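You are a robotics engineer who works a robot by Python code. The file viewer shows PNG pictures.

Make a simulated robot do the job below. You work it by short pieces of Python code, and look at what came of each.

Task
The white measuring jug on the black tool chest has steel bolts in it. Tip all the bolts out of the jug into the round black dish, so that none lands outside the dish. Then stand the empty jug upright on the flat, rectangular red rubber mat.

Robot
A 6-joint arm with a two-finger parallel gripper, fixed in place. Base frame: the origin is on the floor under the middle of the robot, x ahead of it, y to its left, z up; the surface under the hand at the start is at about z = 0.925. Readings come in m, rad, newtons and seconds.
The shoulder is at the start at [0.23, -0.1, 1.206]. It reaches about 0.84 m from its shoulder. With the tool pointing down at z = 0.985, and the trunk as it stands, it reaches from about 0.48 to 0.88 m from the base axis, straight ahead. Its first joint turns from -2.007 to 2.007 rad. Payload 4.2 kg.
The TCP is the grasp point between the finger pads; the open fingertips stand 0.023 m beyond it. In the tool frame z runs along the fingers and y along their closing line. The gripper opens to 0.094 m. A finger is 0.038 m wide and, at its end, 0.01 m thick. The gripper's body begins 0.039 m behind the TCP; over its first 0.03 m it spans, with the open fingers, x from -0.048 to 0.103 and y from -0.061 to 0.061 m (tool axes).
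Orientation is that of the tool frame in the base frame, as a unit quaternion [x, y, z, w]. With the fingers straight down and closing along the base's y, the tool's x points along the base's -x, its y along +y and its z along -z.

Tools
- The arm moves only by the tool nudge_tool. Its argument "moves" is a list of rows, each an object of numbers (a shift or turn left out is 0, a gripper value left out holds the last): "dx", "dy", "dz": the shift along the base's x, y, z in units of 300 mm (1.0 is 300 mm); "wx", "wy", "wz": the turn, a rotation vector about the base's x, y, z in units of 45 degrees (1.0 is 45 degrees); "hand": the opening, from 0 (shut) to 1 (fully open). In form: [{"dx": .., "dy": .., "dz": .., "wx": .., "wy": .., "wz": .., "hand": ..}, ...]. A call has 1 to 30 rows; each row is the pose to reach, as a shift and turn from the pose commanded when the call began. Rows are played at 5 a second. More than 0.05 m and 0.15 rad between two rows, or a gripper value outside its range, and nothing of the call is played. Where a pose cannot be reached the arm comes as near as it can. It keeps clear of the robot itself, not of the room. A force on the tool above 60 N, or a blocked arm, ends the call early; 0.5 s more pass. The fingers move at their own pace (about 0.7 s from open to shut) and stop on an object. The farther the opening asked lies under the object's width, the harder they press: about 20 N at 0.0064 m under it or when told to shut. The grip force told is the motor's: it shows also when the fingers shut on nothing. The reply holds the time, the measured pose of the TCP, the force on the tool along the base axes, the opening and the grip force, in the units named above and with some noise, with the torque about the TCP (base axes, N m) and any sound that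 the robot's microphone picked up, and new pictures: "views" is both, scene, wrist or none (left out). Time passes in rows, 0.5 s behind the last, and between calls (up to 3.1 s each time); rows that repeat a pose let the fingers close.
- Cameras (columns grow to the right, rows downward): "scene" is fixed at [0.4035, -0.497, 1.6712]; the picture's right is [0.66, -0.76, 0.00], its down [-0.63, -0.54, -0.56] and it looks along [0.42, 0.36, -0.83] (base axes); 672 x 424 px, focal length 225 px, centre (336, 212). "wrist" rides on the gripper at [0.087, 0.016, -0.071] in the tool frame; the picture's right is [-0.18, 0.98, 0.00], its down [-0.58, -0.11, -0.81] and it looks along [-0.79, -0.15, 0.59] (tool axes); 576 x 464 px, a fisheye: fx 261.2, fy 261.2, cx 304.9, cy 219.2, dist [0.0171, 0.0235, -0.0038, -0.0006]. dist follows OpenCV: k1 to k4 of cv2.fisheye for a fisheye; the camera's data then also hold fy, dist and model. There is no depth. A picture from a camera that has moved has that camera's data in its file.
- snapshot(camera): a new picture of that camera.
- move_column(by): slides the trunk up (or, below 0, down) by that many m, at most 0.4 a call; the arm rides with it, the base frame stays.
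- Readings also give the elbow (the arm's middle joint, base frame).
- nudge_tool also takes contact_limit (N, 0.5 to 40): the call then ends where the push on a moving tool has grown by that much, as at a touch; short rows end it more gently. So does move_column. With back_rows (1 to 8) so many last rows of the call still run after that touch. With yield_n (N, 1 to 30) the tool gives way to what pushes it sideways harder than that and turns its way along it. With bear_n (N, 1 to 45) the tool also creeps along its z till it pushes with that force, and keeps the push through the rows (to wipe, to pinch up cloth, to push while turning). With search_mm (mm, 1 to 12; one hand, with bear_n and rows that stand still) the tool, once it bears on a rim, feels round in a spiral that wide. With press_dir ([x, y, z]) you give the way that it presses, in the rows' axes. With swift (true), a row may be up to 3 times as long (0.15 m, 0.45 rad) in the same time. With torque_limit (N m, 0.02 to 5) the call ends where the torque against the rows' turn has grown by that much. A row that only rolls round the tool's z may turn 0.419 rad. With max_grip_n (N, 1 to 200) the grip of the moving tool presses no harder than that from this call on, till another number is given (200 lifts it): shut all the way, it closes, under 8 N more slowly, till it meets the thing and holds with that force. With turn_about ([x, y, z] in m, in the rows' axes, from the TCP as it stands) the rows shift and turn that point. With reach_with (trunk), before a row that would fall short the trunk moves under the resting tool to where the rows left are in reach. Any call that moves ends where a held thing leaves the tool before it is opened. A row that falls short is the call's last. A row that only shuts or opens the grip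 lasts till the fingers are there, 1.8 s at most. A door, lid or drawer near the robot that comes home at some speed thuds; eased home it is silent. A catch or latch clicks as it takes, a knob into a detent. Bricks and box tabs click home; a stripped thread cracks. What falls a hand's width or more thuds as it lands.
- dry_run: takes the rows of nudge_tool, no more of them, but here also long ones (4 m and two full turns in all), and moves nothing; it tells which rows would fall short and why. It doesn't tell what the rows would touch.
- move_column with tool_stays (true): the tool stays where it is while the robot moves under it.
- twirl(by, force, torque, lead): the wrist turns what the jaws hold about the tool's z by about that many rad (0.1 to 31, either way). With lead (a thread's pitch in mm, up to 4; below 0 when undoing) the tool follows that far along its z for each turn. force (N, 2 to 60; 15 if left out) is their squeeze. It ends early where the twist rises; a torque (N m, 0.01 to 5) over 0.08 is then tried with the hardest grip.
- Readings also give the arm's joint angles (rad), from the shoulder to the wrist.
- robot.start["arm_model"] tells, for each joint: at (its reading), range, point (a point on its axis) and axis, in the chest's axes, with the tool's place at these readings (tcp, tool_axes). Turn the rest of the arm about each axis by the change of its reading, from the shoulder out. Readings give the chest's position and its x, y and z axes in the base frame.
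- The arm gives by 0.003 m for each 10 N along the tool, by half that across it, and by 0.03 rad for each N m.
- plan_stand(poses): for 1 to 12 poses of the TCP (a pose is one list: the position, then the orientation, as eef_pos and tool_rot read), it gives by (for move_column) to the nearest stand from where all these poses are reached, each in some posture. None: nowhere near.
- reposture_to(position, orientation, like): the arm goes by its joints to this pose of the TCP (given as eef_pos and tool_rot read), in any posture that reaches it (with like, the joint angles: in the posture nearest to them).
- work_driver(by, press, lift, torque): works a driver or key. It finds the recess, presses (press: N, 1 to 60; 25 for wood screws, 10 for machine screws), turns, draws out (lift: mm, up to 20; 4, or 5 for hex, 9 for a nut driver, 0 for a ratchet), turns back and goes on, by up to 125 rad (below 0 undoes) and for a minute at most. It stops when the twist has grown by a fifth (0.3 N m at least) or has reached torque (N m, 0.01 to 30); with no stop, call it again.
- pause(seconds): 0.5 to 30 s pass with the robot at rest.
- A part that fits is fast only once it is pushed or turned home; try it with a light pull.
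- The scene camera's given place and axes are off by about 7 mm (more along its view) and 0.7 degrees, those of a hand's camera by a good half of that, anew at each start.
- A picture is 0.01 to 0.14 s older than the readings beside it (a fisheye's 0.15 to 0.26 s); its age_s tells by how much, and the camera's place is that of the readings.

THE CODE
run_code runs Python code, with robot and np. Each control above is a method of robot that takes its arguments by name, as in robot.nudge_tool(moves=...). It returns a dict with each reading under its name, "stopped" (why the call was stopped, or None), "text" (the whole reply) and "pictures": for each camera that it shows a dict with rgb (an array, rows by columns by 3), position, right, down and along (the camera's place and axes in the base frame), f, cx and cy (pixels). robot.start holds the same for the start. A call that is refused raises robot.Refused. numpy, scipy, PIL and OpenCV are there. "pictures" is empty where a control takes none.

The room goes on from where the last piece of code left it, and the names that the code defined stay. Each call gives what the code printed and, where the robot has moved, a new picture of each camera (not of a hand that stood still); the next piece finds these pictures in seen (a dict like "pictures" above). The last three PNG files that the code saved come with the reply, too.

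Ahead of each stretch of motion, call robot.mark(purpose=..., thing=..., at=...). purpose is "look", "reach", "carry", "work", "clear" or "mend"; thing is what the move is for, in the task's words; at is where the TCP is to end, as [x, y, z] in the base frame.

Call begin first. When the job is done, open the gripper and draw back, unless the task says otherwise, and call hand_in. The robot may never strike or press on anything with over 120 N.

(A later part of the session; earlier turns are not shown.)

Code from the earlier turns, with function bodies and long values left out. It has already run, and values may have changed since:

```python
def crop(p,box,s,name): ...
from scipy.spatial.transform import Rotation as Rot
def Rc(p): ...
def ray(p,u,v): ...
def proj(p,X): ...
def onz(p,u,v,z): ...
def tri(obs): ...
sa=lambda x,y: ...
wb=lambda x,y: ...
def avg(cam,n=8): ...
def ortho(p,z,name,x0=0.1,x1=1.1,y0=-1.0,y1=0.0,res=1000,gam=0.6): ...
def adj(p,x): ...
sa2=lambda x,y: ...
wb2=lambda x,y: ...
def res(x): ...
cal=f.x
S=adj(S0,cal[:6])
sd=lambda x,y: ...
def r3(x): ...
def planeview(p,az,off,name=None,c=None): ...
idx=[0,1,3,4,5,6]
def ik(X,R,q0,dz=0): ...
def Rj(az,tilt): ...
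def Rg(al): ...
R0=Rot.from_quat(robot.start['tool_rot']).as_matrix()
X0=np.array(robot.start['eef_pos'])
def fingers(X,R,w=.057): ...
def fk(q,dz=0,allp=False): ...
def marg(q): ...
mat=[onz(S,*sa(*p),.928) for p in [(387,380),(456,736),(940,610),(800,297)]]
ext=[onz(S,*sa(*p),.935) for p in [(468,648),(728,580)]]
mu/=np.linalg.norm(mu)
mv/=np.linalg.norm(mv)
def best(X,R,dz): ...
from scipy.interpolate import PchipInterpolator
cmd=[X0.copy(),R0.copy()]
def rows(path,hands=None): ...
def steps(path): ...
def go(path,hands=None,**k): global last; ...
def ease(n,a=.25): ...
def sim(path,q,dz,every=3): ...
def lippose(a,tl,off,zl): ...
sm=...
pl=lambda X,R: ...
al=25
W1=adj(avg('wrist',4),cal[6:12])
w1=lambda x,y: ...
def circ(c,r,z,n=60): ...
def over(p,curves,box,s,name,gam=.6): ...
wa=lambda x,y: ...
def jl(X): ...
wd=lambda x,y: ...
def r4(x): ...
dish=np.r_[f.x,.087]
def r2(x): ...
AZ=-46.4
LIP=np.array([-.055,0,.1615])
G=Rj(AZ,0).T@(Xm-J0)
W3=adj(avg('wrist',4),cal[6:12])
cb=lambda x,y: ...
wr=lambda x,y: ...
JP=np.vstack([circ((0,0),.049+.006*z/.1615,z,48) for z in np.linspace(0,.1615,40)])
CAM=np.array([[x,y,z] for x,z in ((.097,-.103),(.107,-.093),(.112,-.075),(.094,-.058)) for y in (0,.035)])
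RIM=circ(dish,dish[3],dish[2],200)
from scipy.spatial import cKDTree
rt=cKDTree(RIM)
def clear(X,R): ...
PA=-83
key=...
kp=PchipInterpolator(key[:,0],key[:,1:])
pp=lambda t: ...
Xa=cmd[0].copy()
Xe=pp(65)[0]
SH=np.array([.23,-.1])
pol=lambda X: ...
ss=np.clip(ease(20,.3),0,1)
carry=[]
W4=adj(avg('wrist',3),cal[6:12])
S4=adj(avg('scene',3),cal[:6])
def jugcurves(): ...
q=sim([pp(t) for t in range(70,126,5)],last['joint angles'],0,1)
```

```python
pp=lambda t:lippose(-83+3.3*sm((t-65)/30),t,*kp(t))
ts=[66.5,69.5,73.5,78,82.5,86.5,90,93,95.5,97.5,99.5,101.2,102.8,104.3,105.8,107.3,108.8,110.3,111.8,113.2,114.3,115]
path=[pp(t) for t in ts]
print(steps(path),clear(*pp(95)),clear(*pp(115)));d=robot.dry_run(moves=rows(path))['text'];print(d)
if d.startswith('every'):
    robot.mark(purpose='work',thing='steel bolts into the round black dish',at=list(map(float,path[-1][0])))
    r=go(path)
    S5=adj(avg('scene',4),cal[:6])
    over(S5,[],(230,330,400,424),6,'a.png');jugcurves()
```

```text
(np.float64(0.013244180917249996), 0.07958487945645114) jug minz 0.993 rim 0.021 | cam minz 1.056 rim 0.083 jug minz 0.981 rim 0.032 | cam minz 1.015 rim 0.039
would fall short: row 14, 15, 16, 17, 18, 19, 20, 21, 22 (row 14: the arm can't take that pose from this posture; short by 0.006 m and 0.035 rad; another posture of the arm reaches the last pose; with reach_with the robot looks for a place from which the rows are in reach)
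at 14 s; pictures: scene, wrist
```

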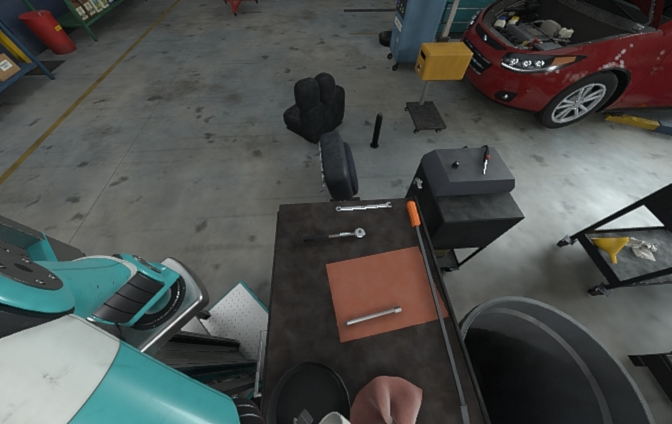

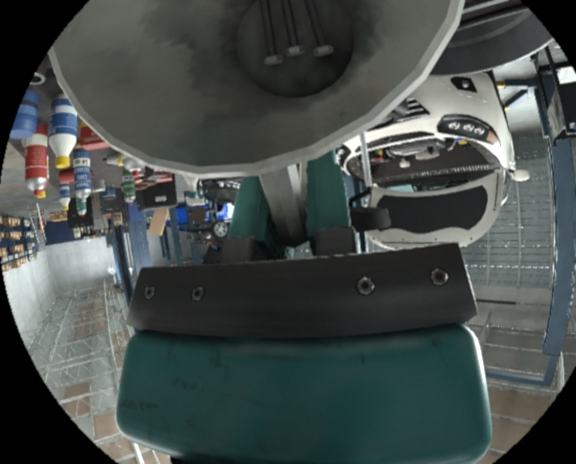

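```python
for a in (-79,-81,-82,-83,-84,-85,-87):
    pq=lambda t:lippose(-83+(a+83)*sm((t-65)/30),t,*kp(t))
    print(a,robot.dry_run(moves=rows([pq(t) for t in ts+[117,119,121,123,125]]))['text'][:260])
for dz in (-.1,-.15,-.2,-.25):
    print(dz);sim([pp(t) for t in (100,110,115,120,125,135)],[1.45,.2,0,2,0,0,0],dz,1)
```

```text
-79 would fall short: row 14, 15, 16, 17, 18, 19, 20, 21, 22, 23, 24, 25, 26, 27 (row 14: the arm can't take that pose from this posture; short by 0.005 m and 0.035 rad; the last pose is in reach with the trunk moved by -0.25 m; with reach_with the robot looks for
-81 would fall short: row 14, 15, 16, 17, 18, 19, 20, 21, 22, 23, 24, 25, 26, 27 (row 14: the arm can't take that pose from this posture; short by 0.006 m and 0.035 rad; the last pose is in reach with the trunk moved by -0.25 m; with reach_with the robot looks for
-82 would fall short: row 14, 15, 16, 17, 18, 19, 20, 21, 22, 23, 24, 25, 26, 27 (row 14: the arm can't take that pose from this posture; short by 0.005 m and 0.035 rad; the last pose is in reach with the trunk moved by -0.25 m; with reach_with the robot looks for
-83 every row is in reach
-84 would fall short: row 14, 15, 16, 17, 18, 19, 20, 21, 22, 23, 24, 25, 26, 27 (row 14: the arm can't take that pose from this posture; short by 0.006 m and 0.035 rad; the last pose is in reach with the trunk moved by -0.25 m; with reach_with the robot looks for
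-85 would fall short: row 14, 15, 16, 17, 18, 19, 20, 21, 22, 23, 24, 25, 26, 27 (row 14: the arm can't take that pose from this posture; short by 0.006 m and 0.035 rad; the last pose is in reach with the trunk moved by -0.25 m; with reach_with the robot looks for
-87 would fall short: row 14, 15, 16, 17, 18, 19, 20, 21, 22, 23, 24, 25, 26, 27 (row 14: joint 4 at its end (1 is at the shoulder); short by 0.005 m and 0.035 rad; the last pose is in reach with the trunk moved by -0.25 m; with reach_with the robot looks for a pl
-0.1
0 [ 0.291  -0.5611  1.1314] [ 1.52  0.34  2.32 -0.17 -0.79 -0.15] m0.24 0.0
1 [ 0.2867 -0.5372  1.1275] [ 1.61  0.41  2.44 -0.53 -1.12 -0.5 ] m0.12 0.0
2 [ 0.2847 -0.5264  1.1268] [ 1.76  0.64  2.5  -1.47 -1.21 -1.47] m0.00 0.0034
3 [ 0.2831 -0.5172  1.127 ] [ 1.76  0.62  2.51 -1.47 -1.21 -1.47] m0.00 0.0215
4 [ 0.2815 -0.5083  1.1287] [ 1.75  0.6   2.52 -1.47 -1.22 -1.46] m0.00 0.0388
5 [ 0.2786 -0.4926  1.1468] [ 1.75  0.52  2.55 -1.47 -1.24 -1.44] m0.00 0.0663
-0.15
0 [ 0.291  -0.5611  1.1314] [ 1.51  0.21  2.28 -0.14 -0.62 -0.11] m0.29 0.0
1 [ 0.2867 -0.5372  1.1275] [ 1.56  0.24  2.41 -0.28 -0.95 -0.25] m0.15 0.0
2 [ 0.2847 -0.5264  1.1268] [ 1.62  0.29  2.47 -0.53 -1.1  -0.48] m0.10 0.0
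3 [ 0.2831 -0.5172  1.127 ] [ 1.77  0.52  2.53 -1.47 -1.19 -1.43] m0.00 0.0018
4 [ 0.2815 -0.5083  1.1287] [ 1.77  0.49  2.54 -1.47 -1.2  -1.43] m0.00 0.0187
5 [ 0.2786 -0.4926  1.1468] [ 1.76  0.41  2.55 -1.47 -1.23 -1.4 ] m0.00 0.0449
-0.2
0 [ 0.291  -0.5611  1.1314] [ 1.5   0.11  2.21 -0.12 -0.45 -0.08] m0.36 0.0
1 [ 0.2867 -0.5372  1.1275] [ 1.53  0.1   2.36 -0.2  -0.76 -0.15] m0.21 0.0
2 [ 0.2847 -0.5264  1.1268] [ 1.56  0.12  2.42 -0.29 -0.92 -0.23] m0.15 0.0
3 [ 0.2831 -0.5172  1.127 ] [ 1.62  0.16  2.46 -0.48 -1.06 -0.41] m0.10 0.0
4 [ 0.2815 -0.5083  1.1287] [ 1.76  0.31  2.52 -1.18 -1.18 -1.09] m0.05 0.0
5 [ 0.2786 -0.4926  1.1468] [ 1.78  0.32  2.54 -1.47 -1.21 -1.36] m0.00 0.0223
-0.25
0 [ 0.291  -0.5611  1.1314] [ 1.5   0.03  2.12 -0.11 -0.28 -0.06] m0.34 0.0
1 [ 0.2867 -0.5372  1.1275] [ 1.53 -0.    2.28 -0.16 -0.58 -0.1 ] m0.29 0.0
2 [ 0.2847 -0.5264  1.1268] [ 1.54 -0.    2.34 -0.2  -0.73 -0.14] m0.23 0.0
3 [ 0.2831 -0.5172  1.127 ] [ 1.57  0.01  2.39 -0.27 -0.88 -0.2 ] m0.17 0.0
4 [ 0.2815 -0.5083  1.1287] [ 1.61  0.03  2.44 -0.41 -1.01 -0.32] m0.13 0.0
5 [ 0.2786 -0.4926  1.1468] [ 1.79  0.22  2.5  -1.37 -1.19 -1.22] m0.07 0.0
at 14 s; pictures: scene, wrist
```

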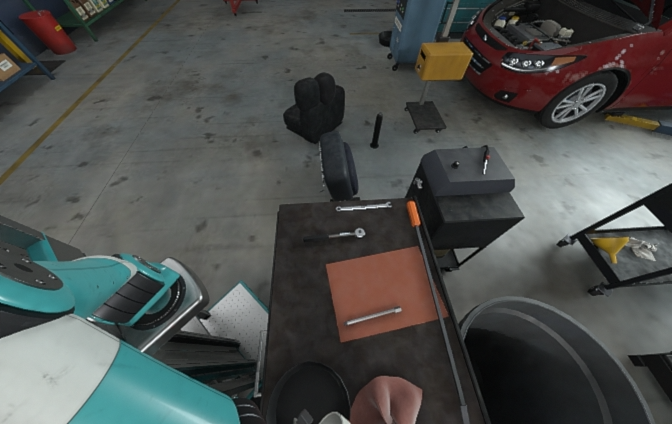

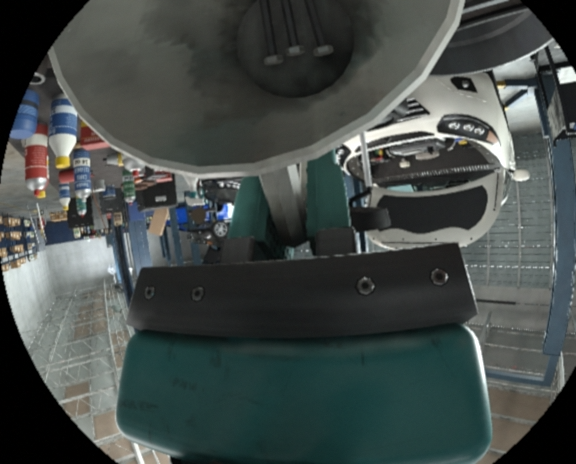

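```python
pp=lambda t:lippose(-83,t,*kp(t))
robot.mark(purpose='work',thing='steel bolts into the round black dish',at=list(map(float,cmd[0])))
last=robot.move_column(by=-0.25,tool_stays=True);print(last['text'])
print(np.array(last['eef_pos'])-cmd[0]);jugcurves()
for a in (-80,-83,-86):
    pq=lambda t:lippose(-83+(a+83)*sm((t-65)/30),t,*kp(t))
    print(a,robot.dry_run(moves=rows([pq(t) for t in ts+[117,119,121,123,125,128,131,135]]))['text'][:260])
```

```text
time_s: 17.9
eef_pos: [0.2989, -0.6473, 1.1833]
tool_rot: [0.622, 0.704, -0.225, 0.257]
force: [0.8, -0.4, -1.3]
ft_torque: [0.03, -0.02, -0.01]
opening: 0.0116
finger_force: 19.6
joint angles: [1.388, 0.274, 0.0, 1.333, 0.07, 0.838, -0.017]
elbow: [0.2537, -0.2293, 1.2866]
trunk travel left (down, up): [-0.551, 0.439]
chest position: [0.2136, -0.0, 0.9652]
chest axes: [[0.9999, 0.0, 0.0163], [0.0, 1.0, -0.0002], [-0.0163, 0.0002, 0.9999]]
[-0.0003  0.0009  0.0014]
lip [ 0.289  -0.5464  1.0764] tilt 64.96284895368322
-80 would fall short: row 30 (row 30: joint 3 at its end (1 is at the shoulder); short by 0.008 m and 0.052 rad; the last pose is in reach with the trunk moved by -0.05 m; with reach_with the robot looks for a place from which the rows are in reach)
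-83 every row is in reach
-86 would fall short: row 30 (row 30: joint 3 at its end (1 is at the shoulder); short by 0.009 m and 0.052 rad; the last pose is in reach with the trunk moved by -0.05 m; with reach_with the robot looks for a place from which the rows are in reach)
at 18 s; pictures: scene, wrist
```

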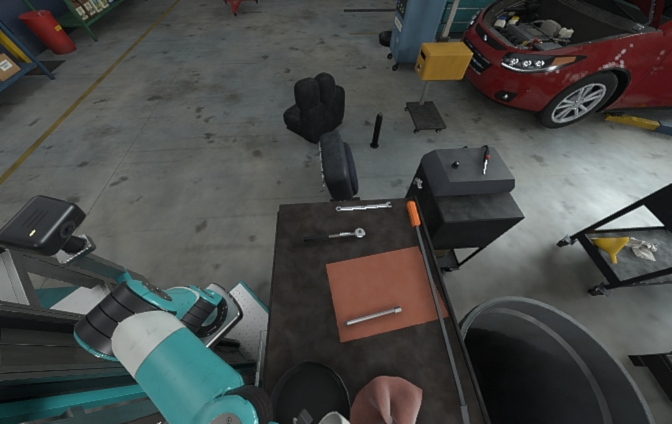

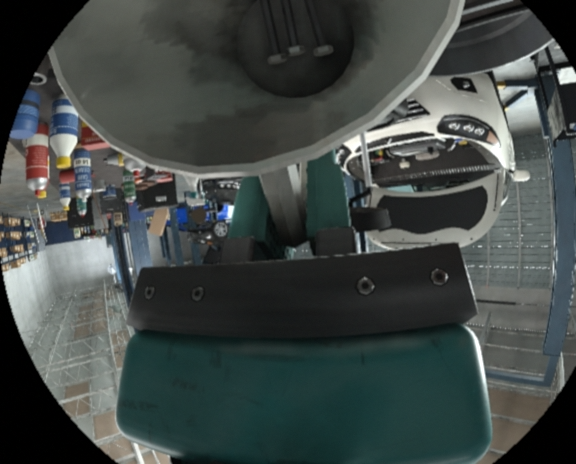

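```python
ts=[66.5,69.5,73.5,78,82.5,86.5,90,93,95.5,97.5,99.5,101.2]+list(np.arange(102.8,118.5,1.5))+[119.1,120]
path=[pp(t) for t in ts];print(len(path),steps(path))
robot.mark(purpose='work',thing='steel bolts into the round black dish',at=list(map(float,path[-1][0])))
r=go(path)
S5=adj(avg('scene',4),cal[:6])
over(S5,[],(230,330,400,424),6,'a.png');_=jugcurves()
```

```text
25 (np.float64(0.013212233857643649), 0.0785398163397449)
time_s: 23.4
eef_pos: [0.2811, -0.5177, 1.1265]
tool_rot: [0.443, 0.508, -0.485, 0.556]
force: [0.6, 0.1, -0.9]
ft_torque: [0.1, -0.02, -0.01]
opening: 0.0116
finger_force: 19.8
joint angles: [1.335, -0.066, 0.0, 2.478, 0.161, -0.923, 0.105]
elbow: [0.2322, -0.1116, 1.3122]
joints allow a turn about the tool's z of: [2.967, -2.967]
trunk travel left (down, up): [-0.551, 0.439]
chest position: [0.2136, -0.0, 0.9652]
chest axes: [[0.9999, 0.0, 0.0164], [0.0, 1.0, -0.0003], [-0.0164, 0.0003, 0.9999]]
err [-0.002  -0.0006 -0.0005] [-0.003  -0.0002  0.0142]
lip [ 0.2875 -0.547   0.9823] tilt 120.17324659822984
at 23 s; pictures: scene, wrist, a.png
```

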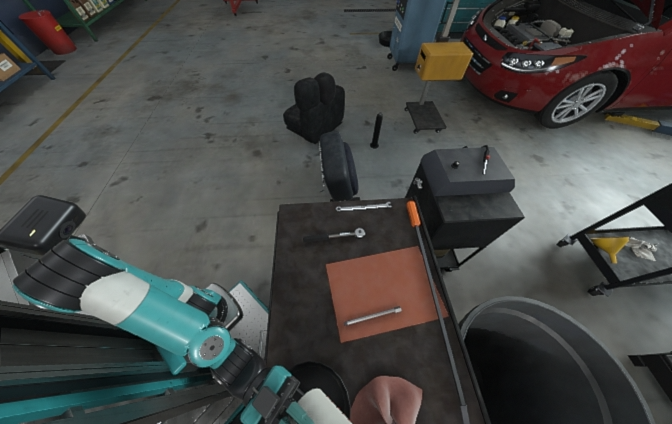

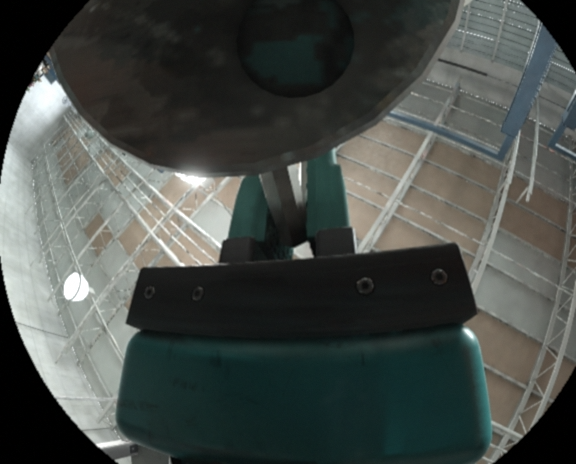

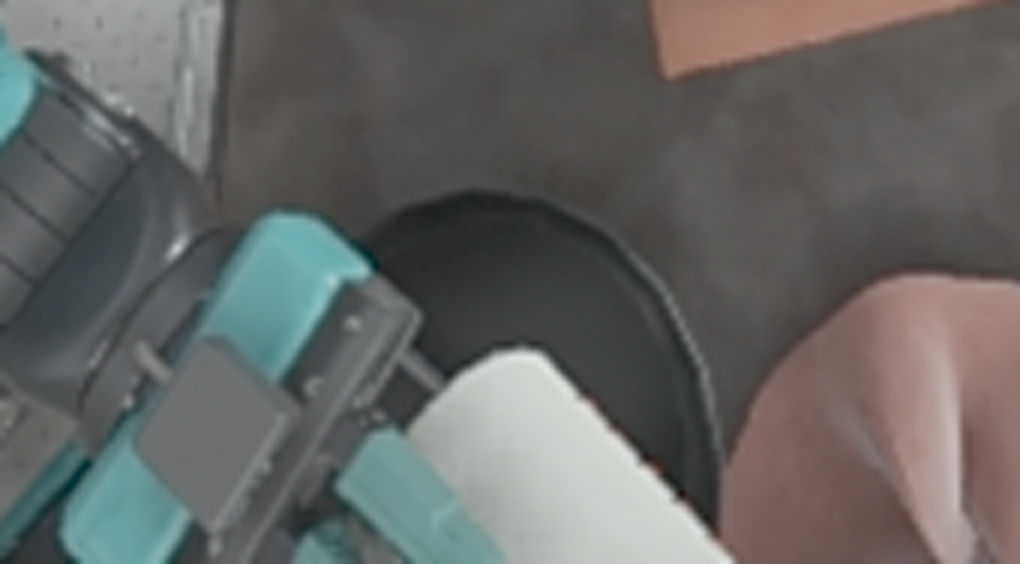

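```python
r=robot.pause(seconds=1.0);print(r['text'])
W5=avg('wrist',6)
g=(255*np.clip(W5['rgb']/90.,0,1)**0.7).astype(np.uint8)
crop(g,(170,0,430,130),4,'a.png')
```

```text
time_s: 24.4
eef_pos: [0.2819, -0.5171, 1.1261]
tool_rot: [0.443, 0.508, -0.486, 0.556]
force: [-0.5, -0.5, -0.8]
mean force: [0.0, -0.22, -1.03]
ft_torque: [0.12, 0.04, 0.01]
opening: 0.0116
finger_force: 20.5
joint angles: [1.332, -0.065, 0.0, 2.477, 0.168, -0.923, 0.106]
elbow: [0.2336, -0.1148, 1.3107]
trunk travel left (down, up): [-0.551, 0.439]
chest position: [0.2136, -0.0, 0.9651]
chest axes: [[0.9999, 0.0, 0.0163], [0.0, 1.0, -0.0003], [-0.0163, 0.0003, 0.9999]]
at 24 s; pictures: scene, wrist, a.png
```

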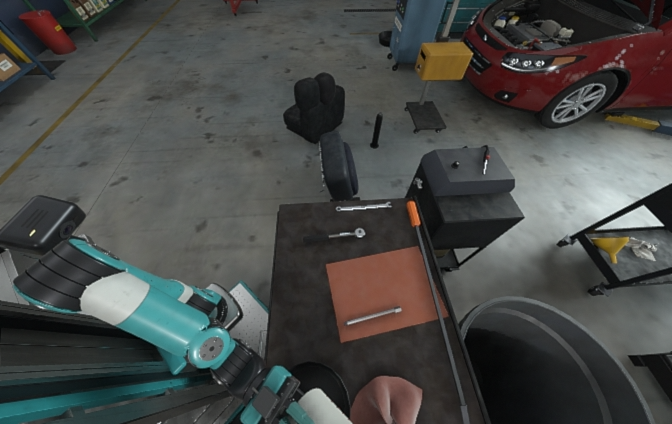

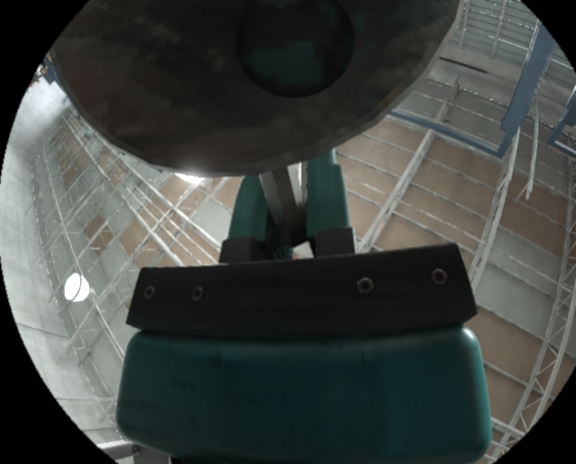

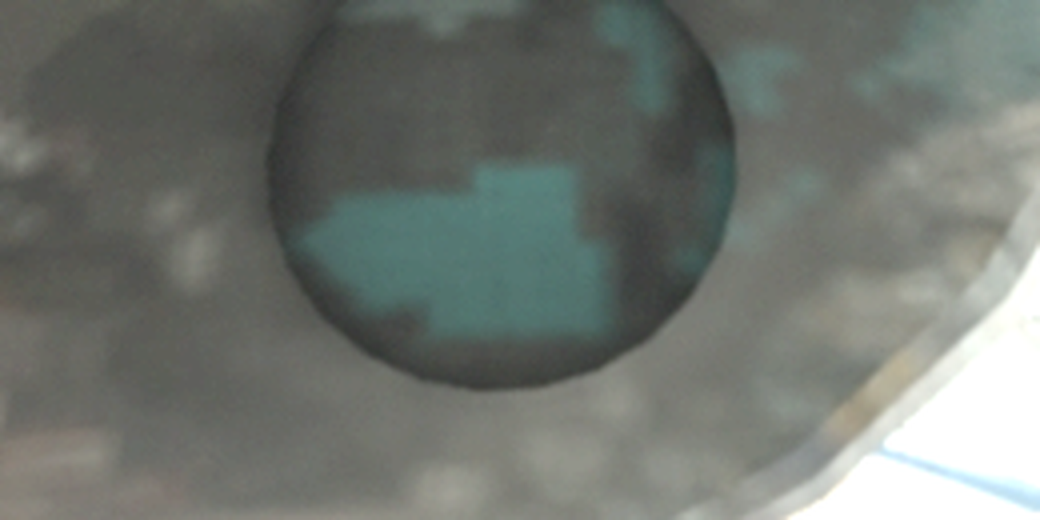

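```python
ss=np.clip(ease(12,.3),0,1)
path=[pp(120-55*s) for s in ss];print(steps(path))
robot.mark(purpose='work',thing='white measuring jug',at=list(map(float,path[-1][0])))
r=go(path)
S6=adj(avg('scene',6),cal[:6])
g=(255*np.clip(S6['rgb']/130.,0,1)**0.8).astype(np.uint8)
crop(g,(250,345,380,424),8,'a.png')
```

```text
(np.float64(0.019615437155725633), 0.11427751054724784)
time_s: 27.3
eef_pos: [0.2991, -0.6492, 1.1826]
tool_rot: [0.623, 0.703, -0.227, 0.259]
force: [-0.3, 0.7, -0.6]
ft_torque: [0.04, 0.0, -0.01]
opening: 0.0116
finger_force: 19.9
joint angles: [1.384, 0.274, 0.0, 1.337, 0.075, 0.831, -0.016]
elbow: [0.2551, -0.2279, 1.2865]
joints allow a turn about the tool's z of: [2.967, -2.967]
trunk travel left (down, up): [-0.551, 0.439]
chest position: [0.2137, -0.0, 0.9651]
chest axes: [[0.9999, 0.0, 0.0163], [0.0, 1.0, -0.0002], [-0.0163, 0.0002, 0.9999]]
err [-0.0001 -0.001   0.0007] [-0.0042 -0.0041 -0.0004]
at 27 s; pictures: scene, wrist, a.png
```

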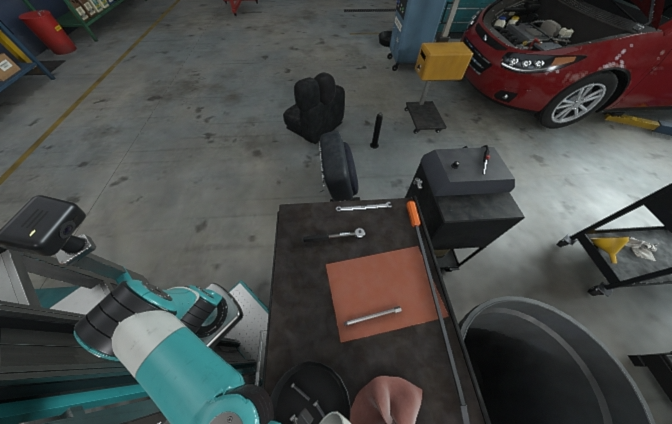

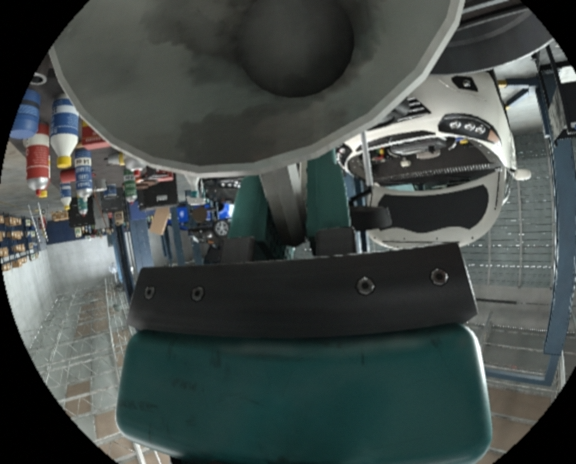

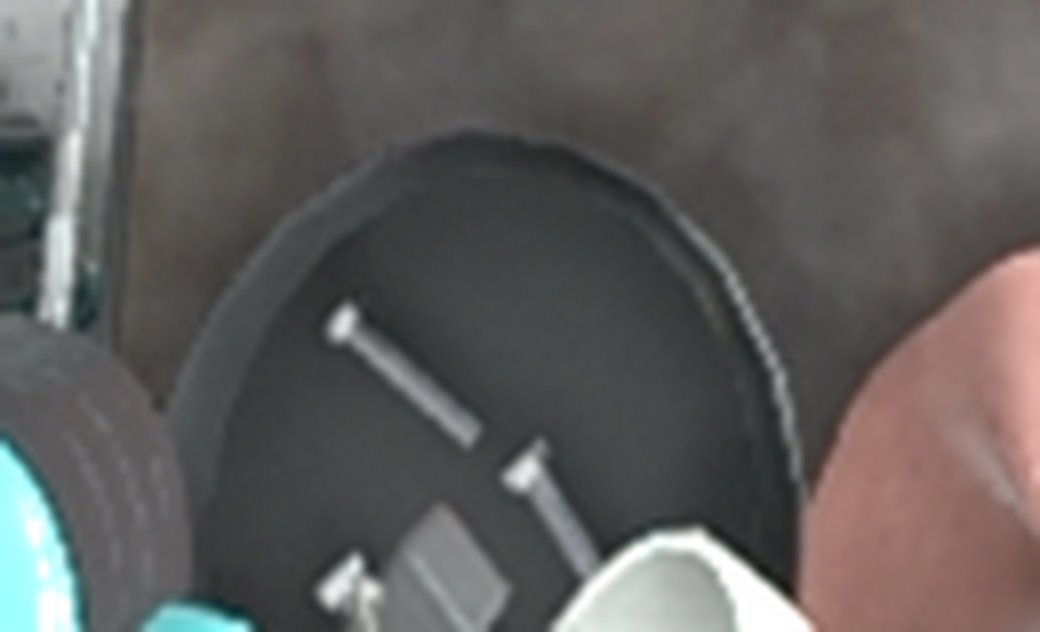

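```python
dzc=-.25
q0,e=ik(cmd[0],cmd[1],last['joint angles'],dzc);print(q0,e)
spot=mat[0]+.125*mu+.088*mv;print(spot)
for a in (-140,-155,-170,-185):
    for h,b in ((0,0),(.03,0),(0,.09)):
        R=Rj(a,0)@Rg(al)
        q,e=ik(spot+Rj(a,0)@G+[0,0,h]-b*R[:,2],R,[1.05,.5,0,1.4,-.6,1.1,2.2],dzc);print(a,h,b,np.round(q[idx],2),round(e,4))
AE=-175;Re=Rj(AE,0)@Rg(al);Xs=spot+Rj(AE,0)@G
q1,e=ik(Xs+[0,0,.02],Re,[1.05,.5,0,1.4,-.6,1.1,2.2],dzc)
ss=np.clip(ease(26,.22),0,1);Xa=cmd[0].copy();Xe=Xs+[0,0,.015];back=[]
for s in ss:
    Xq,Rq=fk(q0+(q1-q0)*s,dzc)
    sh=1-(1-s)**1.6
    X=np.r_[Xa[:2]+(Xe-Xa)[:2]*sh,Xa[2]+(Xe-Xa)[2]*s**3]
    back.append((X,Rq))
back[-1]=(Xe,Re)
print(steps(back));sim(back,q0,dzc,2)
for c in back[::2]: print(c[0],clear(*c),np.degrees(np.arccos((c[1]@Rg(al).T)[2,2])).round())
print(robot.dry_run(moves=rows(back+[(Xs-[0,0,.005],Re),(Xs-.09*Re[:,2],Re)]))['text'])
```

```text
[ 1.4542  0.3806  0.      1.191  -0.0095  0.8981  0.0049] 2.1858227666813912e-10
[ 0.6336 -0.4389  0.928 ]
-140 0 0 [ 1.18  0.79  0.9  -1.47  1.13  2.73] 0.0205
-140 0.03 0 [ 1.18  0.74  0.9  -1.47  1.13  2.75] 0.0317
-140 0 0.09 [ 1.25  0.67  0.88 -1.47  1.12  2.72] 0.0578
-155 0 0 [ 1.18  0.64  1.15 -1.21  1.09  2.69] 0.0
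-155 0.03 0 [ 1.19  0.7   0.95 -1.47  1.12  2.98] 0.0047
-155 0 0.09 [ 1.26  0.6   0.98 -1.47  1.11  2.94] 0.0283
-170 0 0 [ 1.13  0.44  1.49 -0.81  0.96  2.57] 0.0
-170 0.03 0 [ 1.15  0.45  1.38 -0.94  1.03  2.71] 0.0
-170 0 0.09 [ 1.26  0.47  1.18 -1.3   1.11  3.  ] 0.0041
-185 0 0 [ 1.06  0.31  1.67 -0.57  0.84  2.66] 0.0
-185 0.03 0 [ 1.07  0.3   1.59 -0.64  0.92  2.74] 0.0
-185 0 0.09 [ 1.18  0.25  1.5  -0.87  1.04  2.89] 0.0
(np.float64(0.022608657674693576), 0.09891984408992886)
0 [ 0.301  -0.6468  1.1819] [ 1.45  0.38  1.2  -0.01  0.9   0.02] m0.50 0.0
2 [ 0.3147 -0.6356  1.1819] [ 1.43  0.35  1.23 -0.03  0.91  0.11] m0.52 0.0
4 [ 0.3411 -0.614   1.1818] [ 1.39  0.31  1.28 -0.07  0.92  0.3 ] m0.56 0.0
6 [ 0.3759 -0.5855  1.1809] [ 1.34  0.27  1.33 -0.13  0.95  0.56] m0.58 0.0
8 [ 0.4089 -0.5585  1.1785] [ 1.29  0.24  1.36 -0.21  0.98  0.84] m0.56 0.0
10 [ 0.4393 -0.5337  1.1739] [ 1.24  0.23  1.38 -0.3   1.01  1.13] m0.54 0.0
12 [ 0.4668 -0.5112  1.1664] [ 1.21  0.23  1.39 -0.39  1.02  1.42] m0.54 0.0
14 [ 0.4912 -0.4912  1.1552] [ 1.18  0.24  1.41 -0.49  1.03  1.71] m0.56 0.0
16 [ 0.5122 -0.474   1.1398] [ 1.15  0.26  1.42 -0.58  1.03  1.98] m0.58 0.0
18 [ 0.5294 -0.4599  1.1193] [ 1.13  0.29  1.44 -0.66  1.01  2.23] m0.61 0.0
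20 [ 0.542  -0.4496  1.0937] [ 1.12  0.33  1.47 -0.72  0.98  2.44] m0.56 0.0
22 [ 0.5476 -0.445   1.0717] [ 1.12  0.37  1.5  -0.76  0.96  2.58] m0.43 0.0
24 [ 0.549  -0.4439  1.0595] [ 1.12  0.39  1.51 -0.77  0.95  2.63] m0.37 0.0
25 [ 0.549  -0.4439  1.0579] [ 1.12  0.39  1.51 -0.77  0.95  2.64] m0.36 0.0
[ 0.301  -0.6468  1.1819] jug minz 1.012 rim 0.060 | cam minz 1.166 rim 0.193 65.0
[ 0.3147 -0.6356  1.1819] jug minz 1.012 rim 0.056 | cam minz 1.168 rim 0.193 64.0
[ 0.3411 -0.614   1.1818] jug minz 1.012 rim 0.053 | cam minz 1.173 rim 0.195 62.0
[ 0.3759 -0.5855  1.1809] jug minz 1.012 rim 0.057 | cam minz 1.182 rim 0.201 58.0
[ 0.4089 -0.5585  1.1785] jug minz 1.013 rim 0.070 | cam minz 1.192 rim 0.220 53.0
[ 0.4393 -0.5337  1.1739] jug minz 1.013 rim 0.091 | cam minz 1.202 rim 0.245 47.0
[ 0.4668 -0.5112  1.1664] jug minz 1.012 rim 0.117 | cam minz 1.210 rim 0.271 41.0
[ 0.4912 -0.4912  1.1552] jug minz 1.008 rim 0.142 | cam minz 1.214 rim 0.292 33.0
[ 0.5122 -0.474   1.1398] jug minz 1.000 rim 0.166 | cam minz 1.212 rim 0.306 26.0
[ 0.5294 -0.4599  1.1193] jug minz 0.988 rim 0.185 | cam minz 1.202 rim 0.311 18.0
[ 0.542  -0.4496  1.0937] jug minz 0.970 rim 0.201 | cam minz 1.183 rim 0.307 9.0
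[ 0.5476 -0.445   1.0717] jug minz 0.954 rim 0.208 | cam minz 1.164 rim 0.297 3.0
code26:19: RuntimeWarning: invalid value encountered in arccos
  for c in back[::2]: print(c[0],clear(*c),np.degrees(np.arccos((c[1]@Rg(al).T)[2,2])).round())
[ 0.549  -0.4439  1.0595] jug minz 0.944 rim 0.209 | cam minz 1.152 rim 0.289 nan
every row is in reach
at 27 s; pictures: scene, wrist
```

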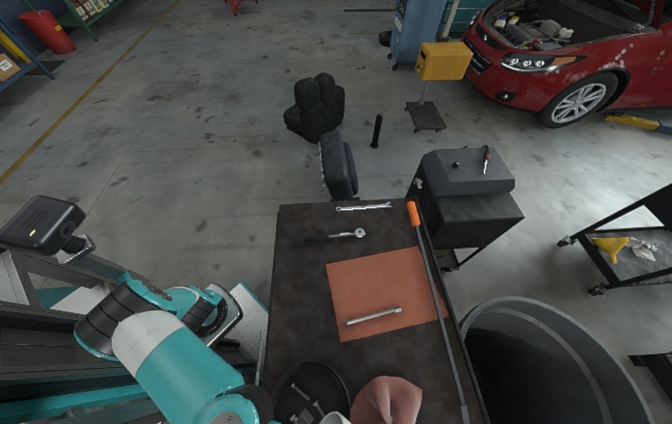

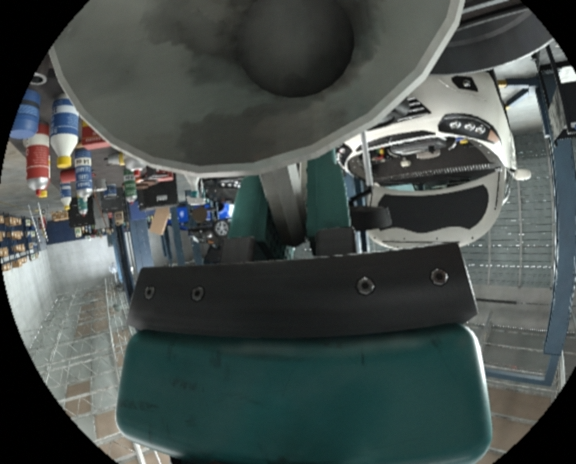

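```python
AE=-179;Re=Rj(AE,0)@Rg(al);Xs=spot+Rj(AE,0)@G
Xa=cmd[0].copy();Xe=Xs+[0,0,.012]
q1,e=ik(Xe,Re,[1.05,.5,0,1.4,-.6,1.1,2.2],dzc)
back=[]
for s in np.clip(ease(22,.22),0,1):
    Rq=Rot.from_matrix(fk(q0+(q1-q0)*s,dzc)[1]).as_matrix()
    back.append((np.r_[Xa[:2]+(Xe-Xa)[:2]*(1-(1-s)**1.6),Xa[2]+(Xe-Xa)[2]*s**3],Rq))
back[-1]=(Xe,Re)
d=robot.dry_run(moves=rows(back))['text'];print(steps(back),d)
if d.startswith('every'):
    robot.mark(purpose='carry',thing='empty jug onto the red rubber mat',at=list(map(float,Xs)))
    r=go(back)
    S7=adj(avg('scene',5),cal[:6]);_=jugcurves()
    over(S7,[],(240,200,480,424),4,'a.png',.7)
```

```text
(np.float64(0.027022824995923424), 0.12018783041843606) every row is in reach
time_s: 32.2
eef_pos: [0.5492, -0.4372, 1.0548]
tool_rot: [0.976, 0.01, 0.215, 0.001]
force: [-0.8, 0.1, -1.3]
ft_torque: [-0.02, 0.07, -0.01]
opening: 0.0116
finger_force: 19.8
joint angles: [1.031, 0.312, 0.0, 1.642, -0.597, 0.88, 2.615]
elbow: [0.3028, -0.2236, 1.2785]
joints allow a turn about the tool's z of: [0.349, -5.585]
trunk travel left (down, up): [-0.551, 0.439]
chest position: [0.2201, 0.008, 0.964]
chest axes: [[0.9999, 0.0001, 0.0113], [0.0, 1.0, -0.0082], [-0.0113, 0.0082, 0.9999]]
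err [ 0.0003  0.0008 -0.0001] [-0.0063  0.0026  0.0017]
lip [ 0.6891 -0.4366  1.101 ] tilt 0.3915649937248735
at 32 s; pictures: scene, wrist, a.png
```

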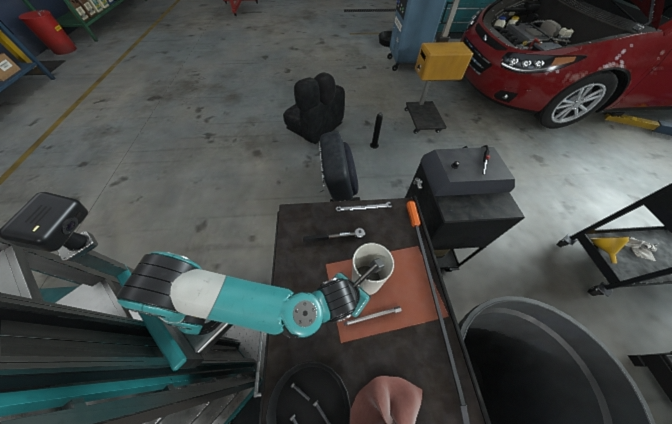

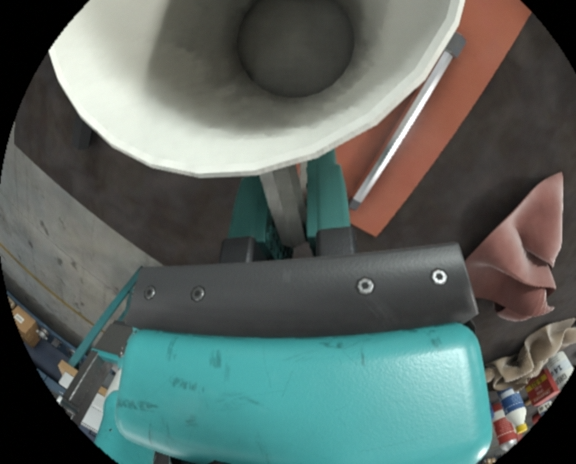

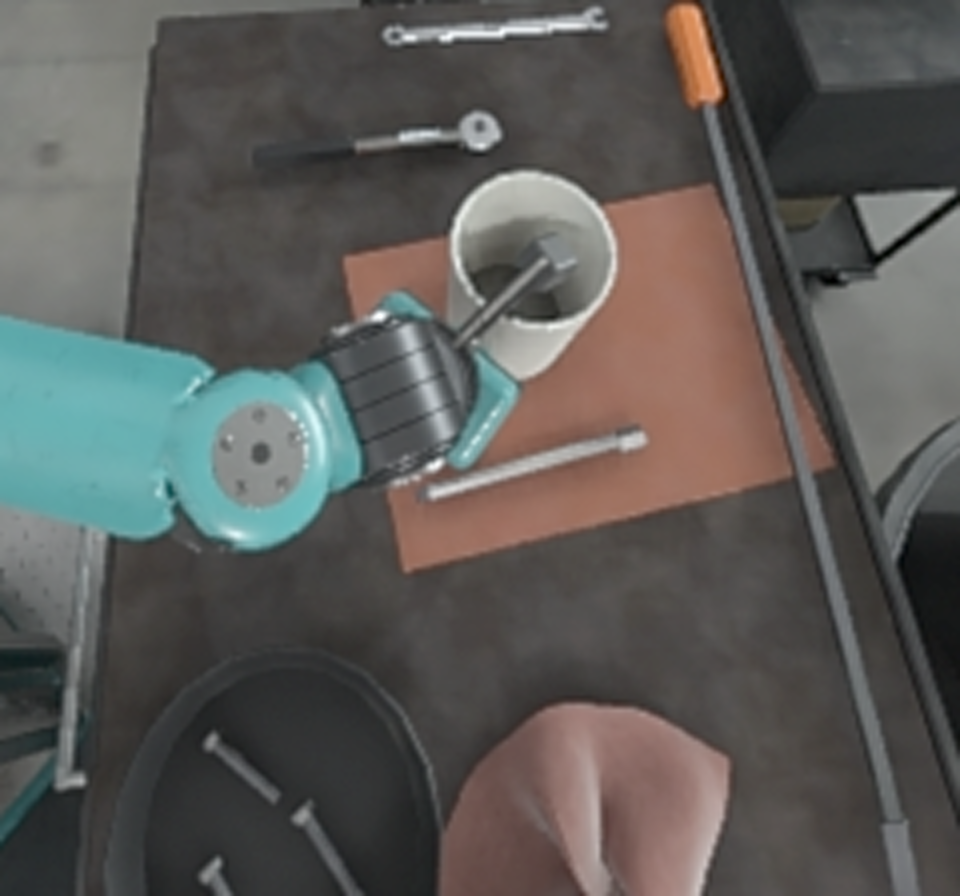

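```python
Xa=cmd[0].copy()
path=[(Xa-[0,0,d],Re) for d in (.003,.006,.008,.0095,.011,.0125,.014,.0155,.017)]
robot.mark(purpose='carry',thing='empty jug onto the red rubber mat',at=list(map(float,Xs)))
r=go(path,contact_limit=2.5)
```

```text
time_s: 34.2
eef_pos: [0.55, -0.4367, 1.0443]
tool_rot: [0.976, 0.011, 0.216, 0.001]
force: [0.1, -1.2, -0.6]
ft_torque: [-0.01, 0.01, -0.05]
opening: 0.0116
finger_force: 19.6
joint angles: [0.998, 0.298, 0.0, 1.693, -0.541, 0.84, 2.587]
elbow: [0.3037, -0.2145, 1.2813]
joints allow a turn about the tool's z of: [0.349, -5.585]
trunk travel left (down, up): [-0.552, 0.438]
chest position: [0.2137, -0.0002, 0.9652]
chest axes: [[0.9999, 0.0, 0.0163], [0.0, 1.0, -0.0003], [-0.0163, 0.0003, 0.9999]]
stopped in row 8: the force on the tool changed by as much as was asked; the commanded pose now lies on the row's line, as far along as the tool got
err [0.0011 0.0013 0.0064] [-0.0067  0.0007  0.0036]
at 34 s; pictures: scene, wrist
```

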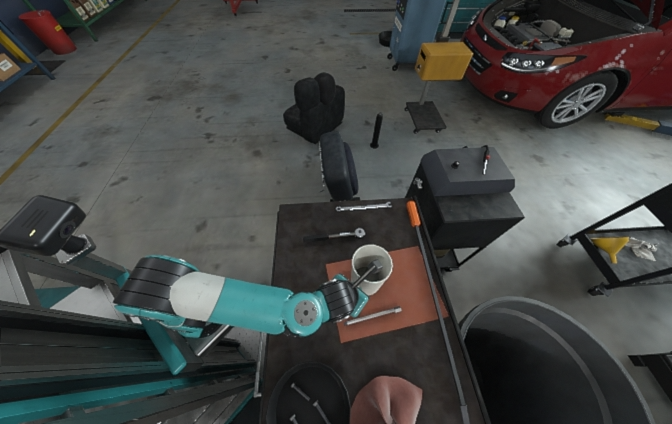

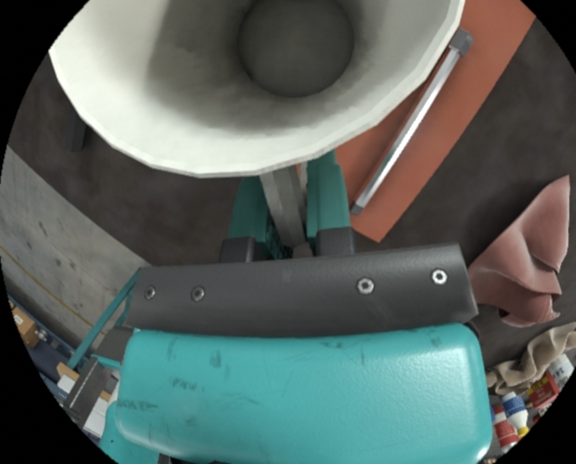

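```python
Xa=cmd[0].copy();Ra=cmd[1].copy();Xe=Xa-.13*Ra[:,2]+[0,.0,0]
ss=np.clip(ease(8,.35),0,1)
path=[(Xa,Ra)]+[(Xa+(Xe-Xa)*s+np.array([0,.02,0])*s**4,Ra) for s in ss]
hands=[.55]+list(.55+.45*ss)
d=robot.dry_run(moves=rows(path))['text'];print(d,steps(path))
if d.startswith('every'):
    robot.mark(purpose='clear',thing='white measuring jug',at=list(map(float,path[-1][0])))
    r=go(path,hands=np.clip(hands,0,1))
    S8=adj(avg('scene',5),cal[:6])
    over(S8,[circ(spot,.049,.929),circ(spot,.055,1.0905),RIM,ext],(240,200,480,424),4,'a.png',.7)
```

```text
every row is in reach (np.float64(0.025215073995222704), 0.0)
time_s: 36.9
eef_pos: [0.4925, -0.4156, 1.1612]
tool_rot: [0.976, 0.009, 0.216, 0.001]
force: [0.4, -0.2, 0.6]
ft_torque: [0.01, 0.03, 0.0]
opening: 0.0927
finger_force: 0.1
joint angles: [1.159, 0.18, 0.0, 1.468, -1.016, 1.115, 2.965]
elbow: [0.269, -0.1905, 1.2934]
joints allow a turn about the tool's z of: [0.0, -5.934]
trunk travel left (down, up): [-0.552, 0.438]
chest position: [0.2139, 0.0003, 0.9652]
chest axes: [[0.9999, 0.0, 0.0161], [0.0, 1.0, -0.0008], [-0.0161, 0.0008, 0.9999]]
err [-0.0026  0.0015 -0.001 ] [ 0.0009 -0.     -0.0039]
at 37 s; pictures: scene, wrist, a.png
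```

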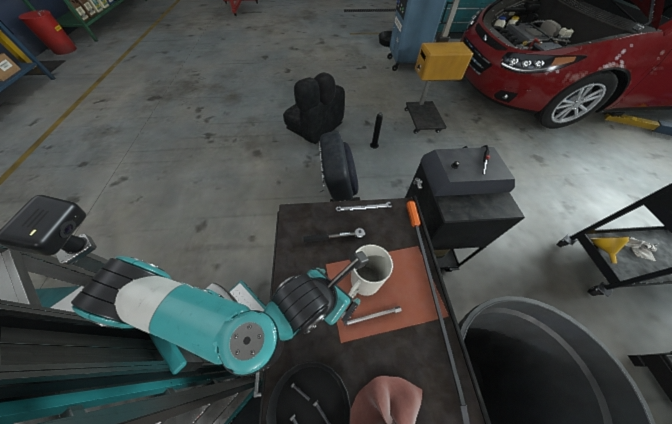

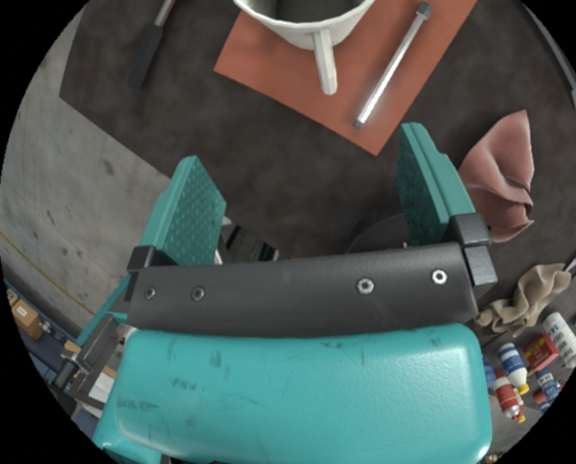

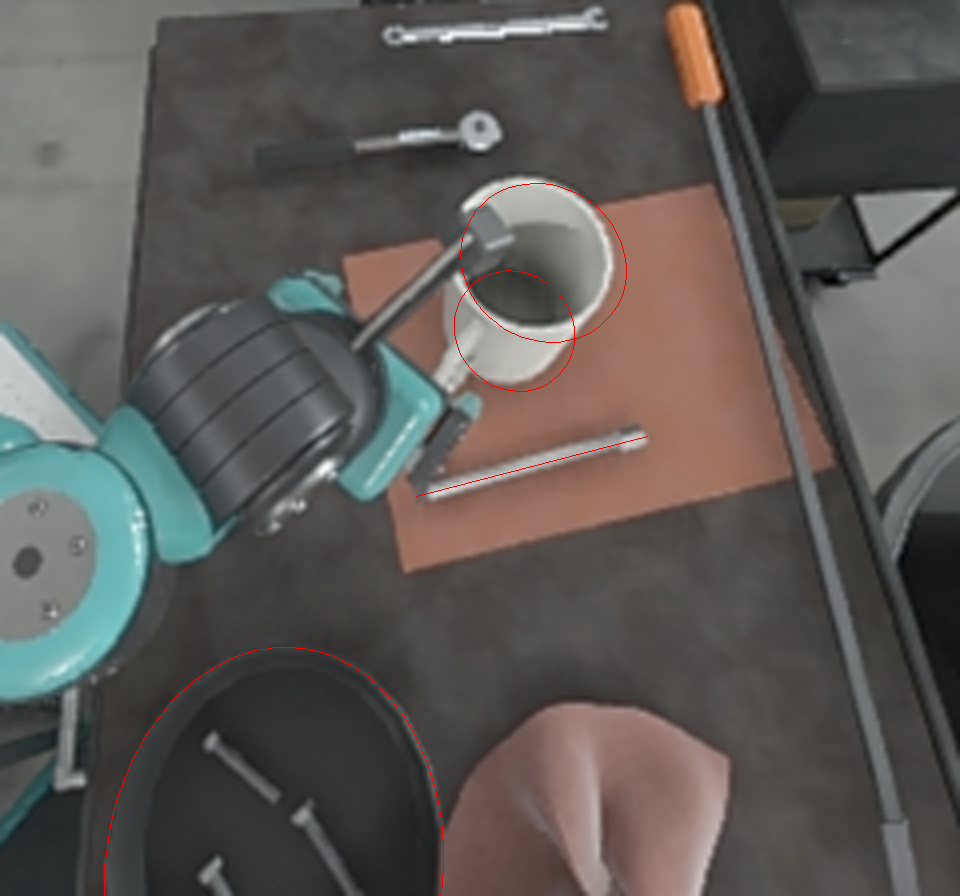

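Request:
hand_in()

```text
Handed in.
```

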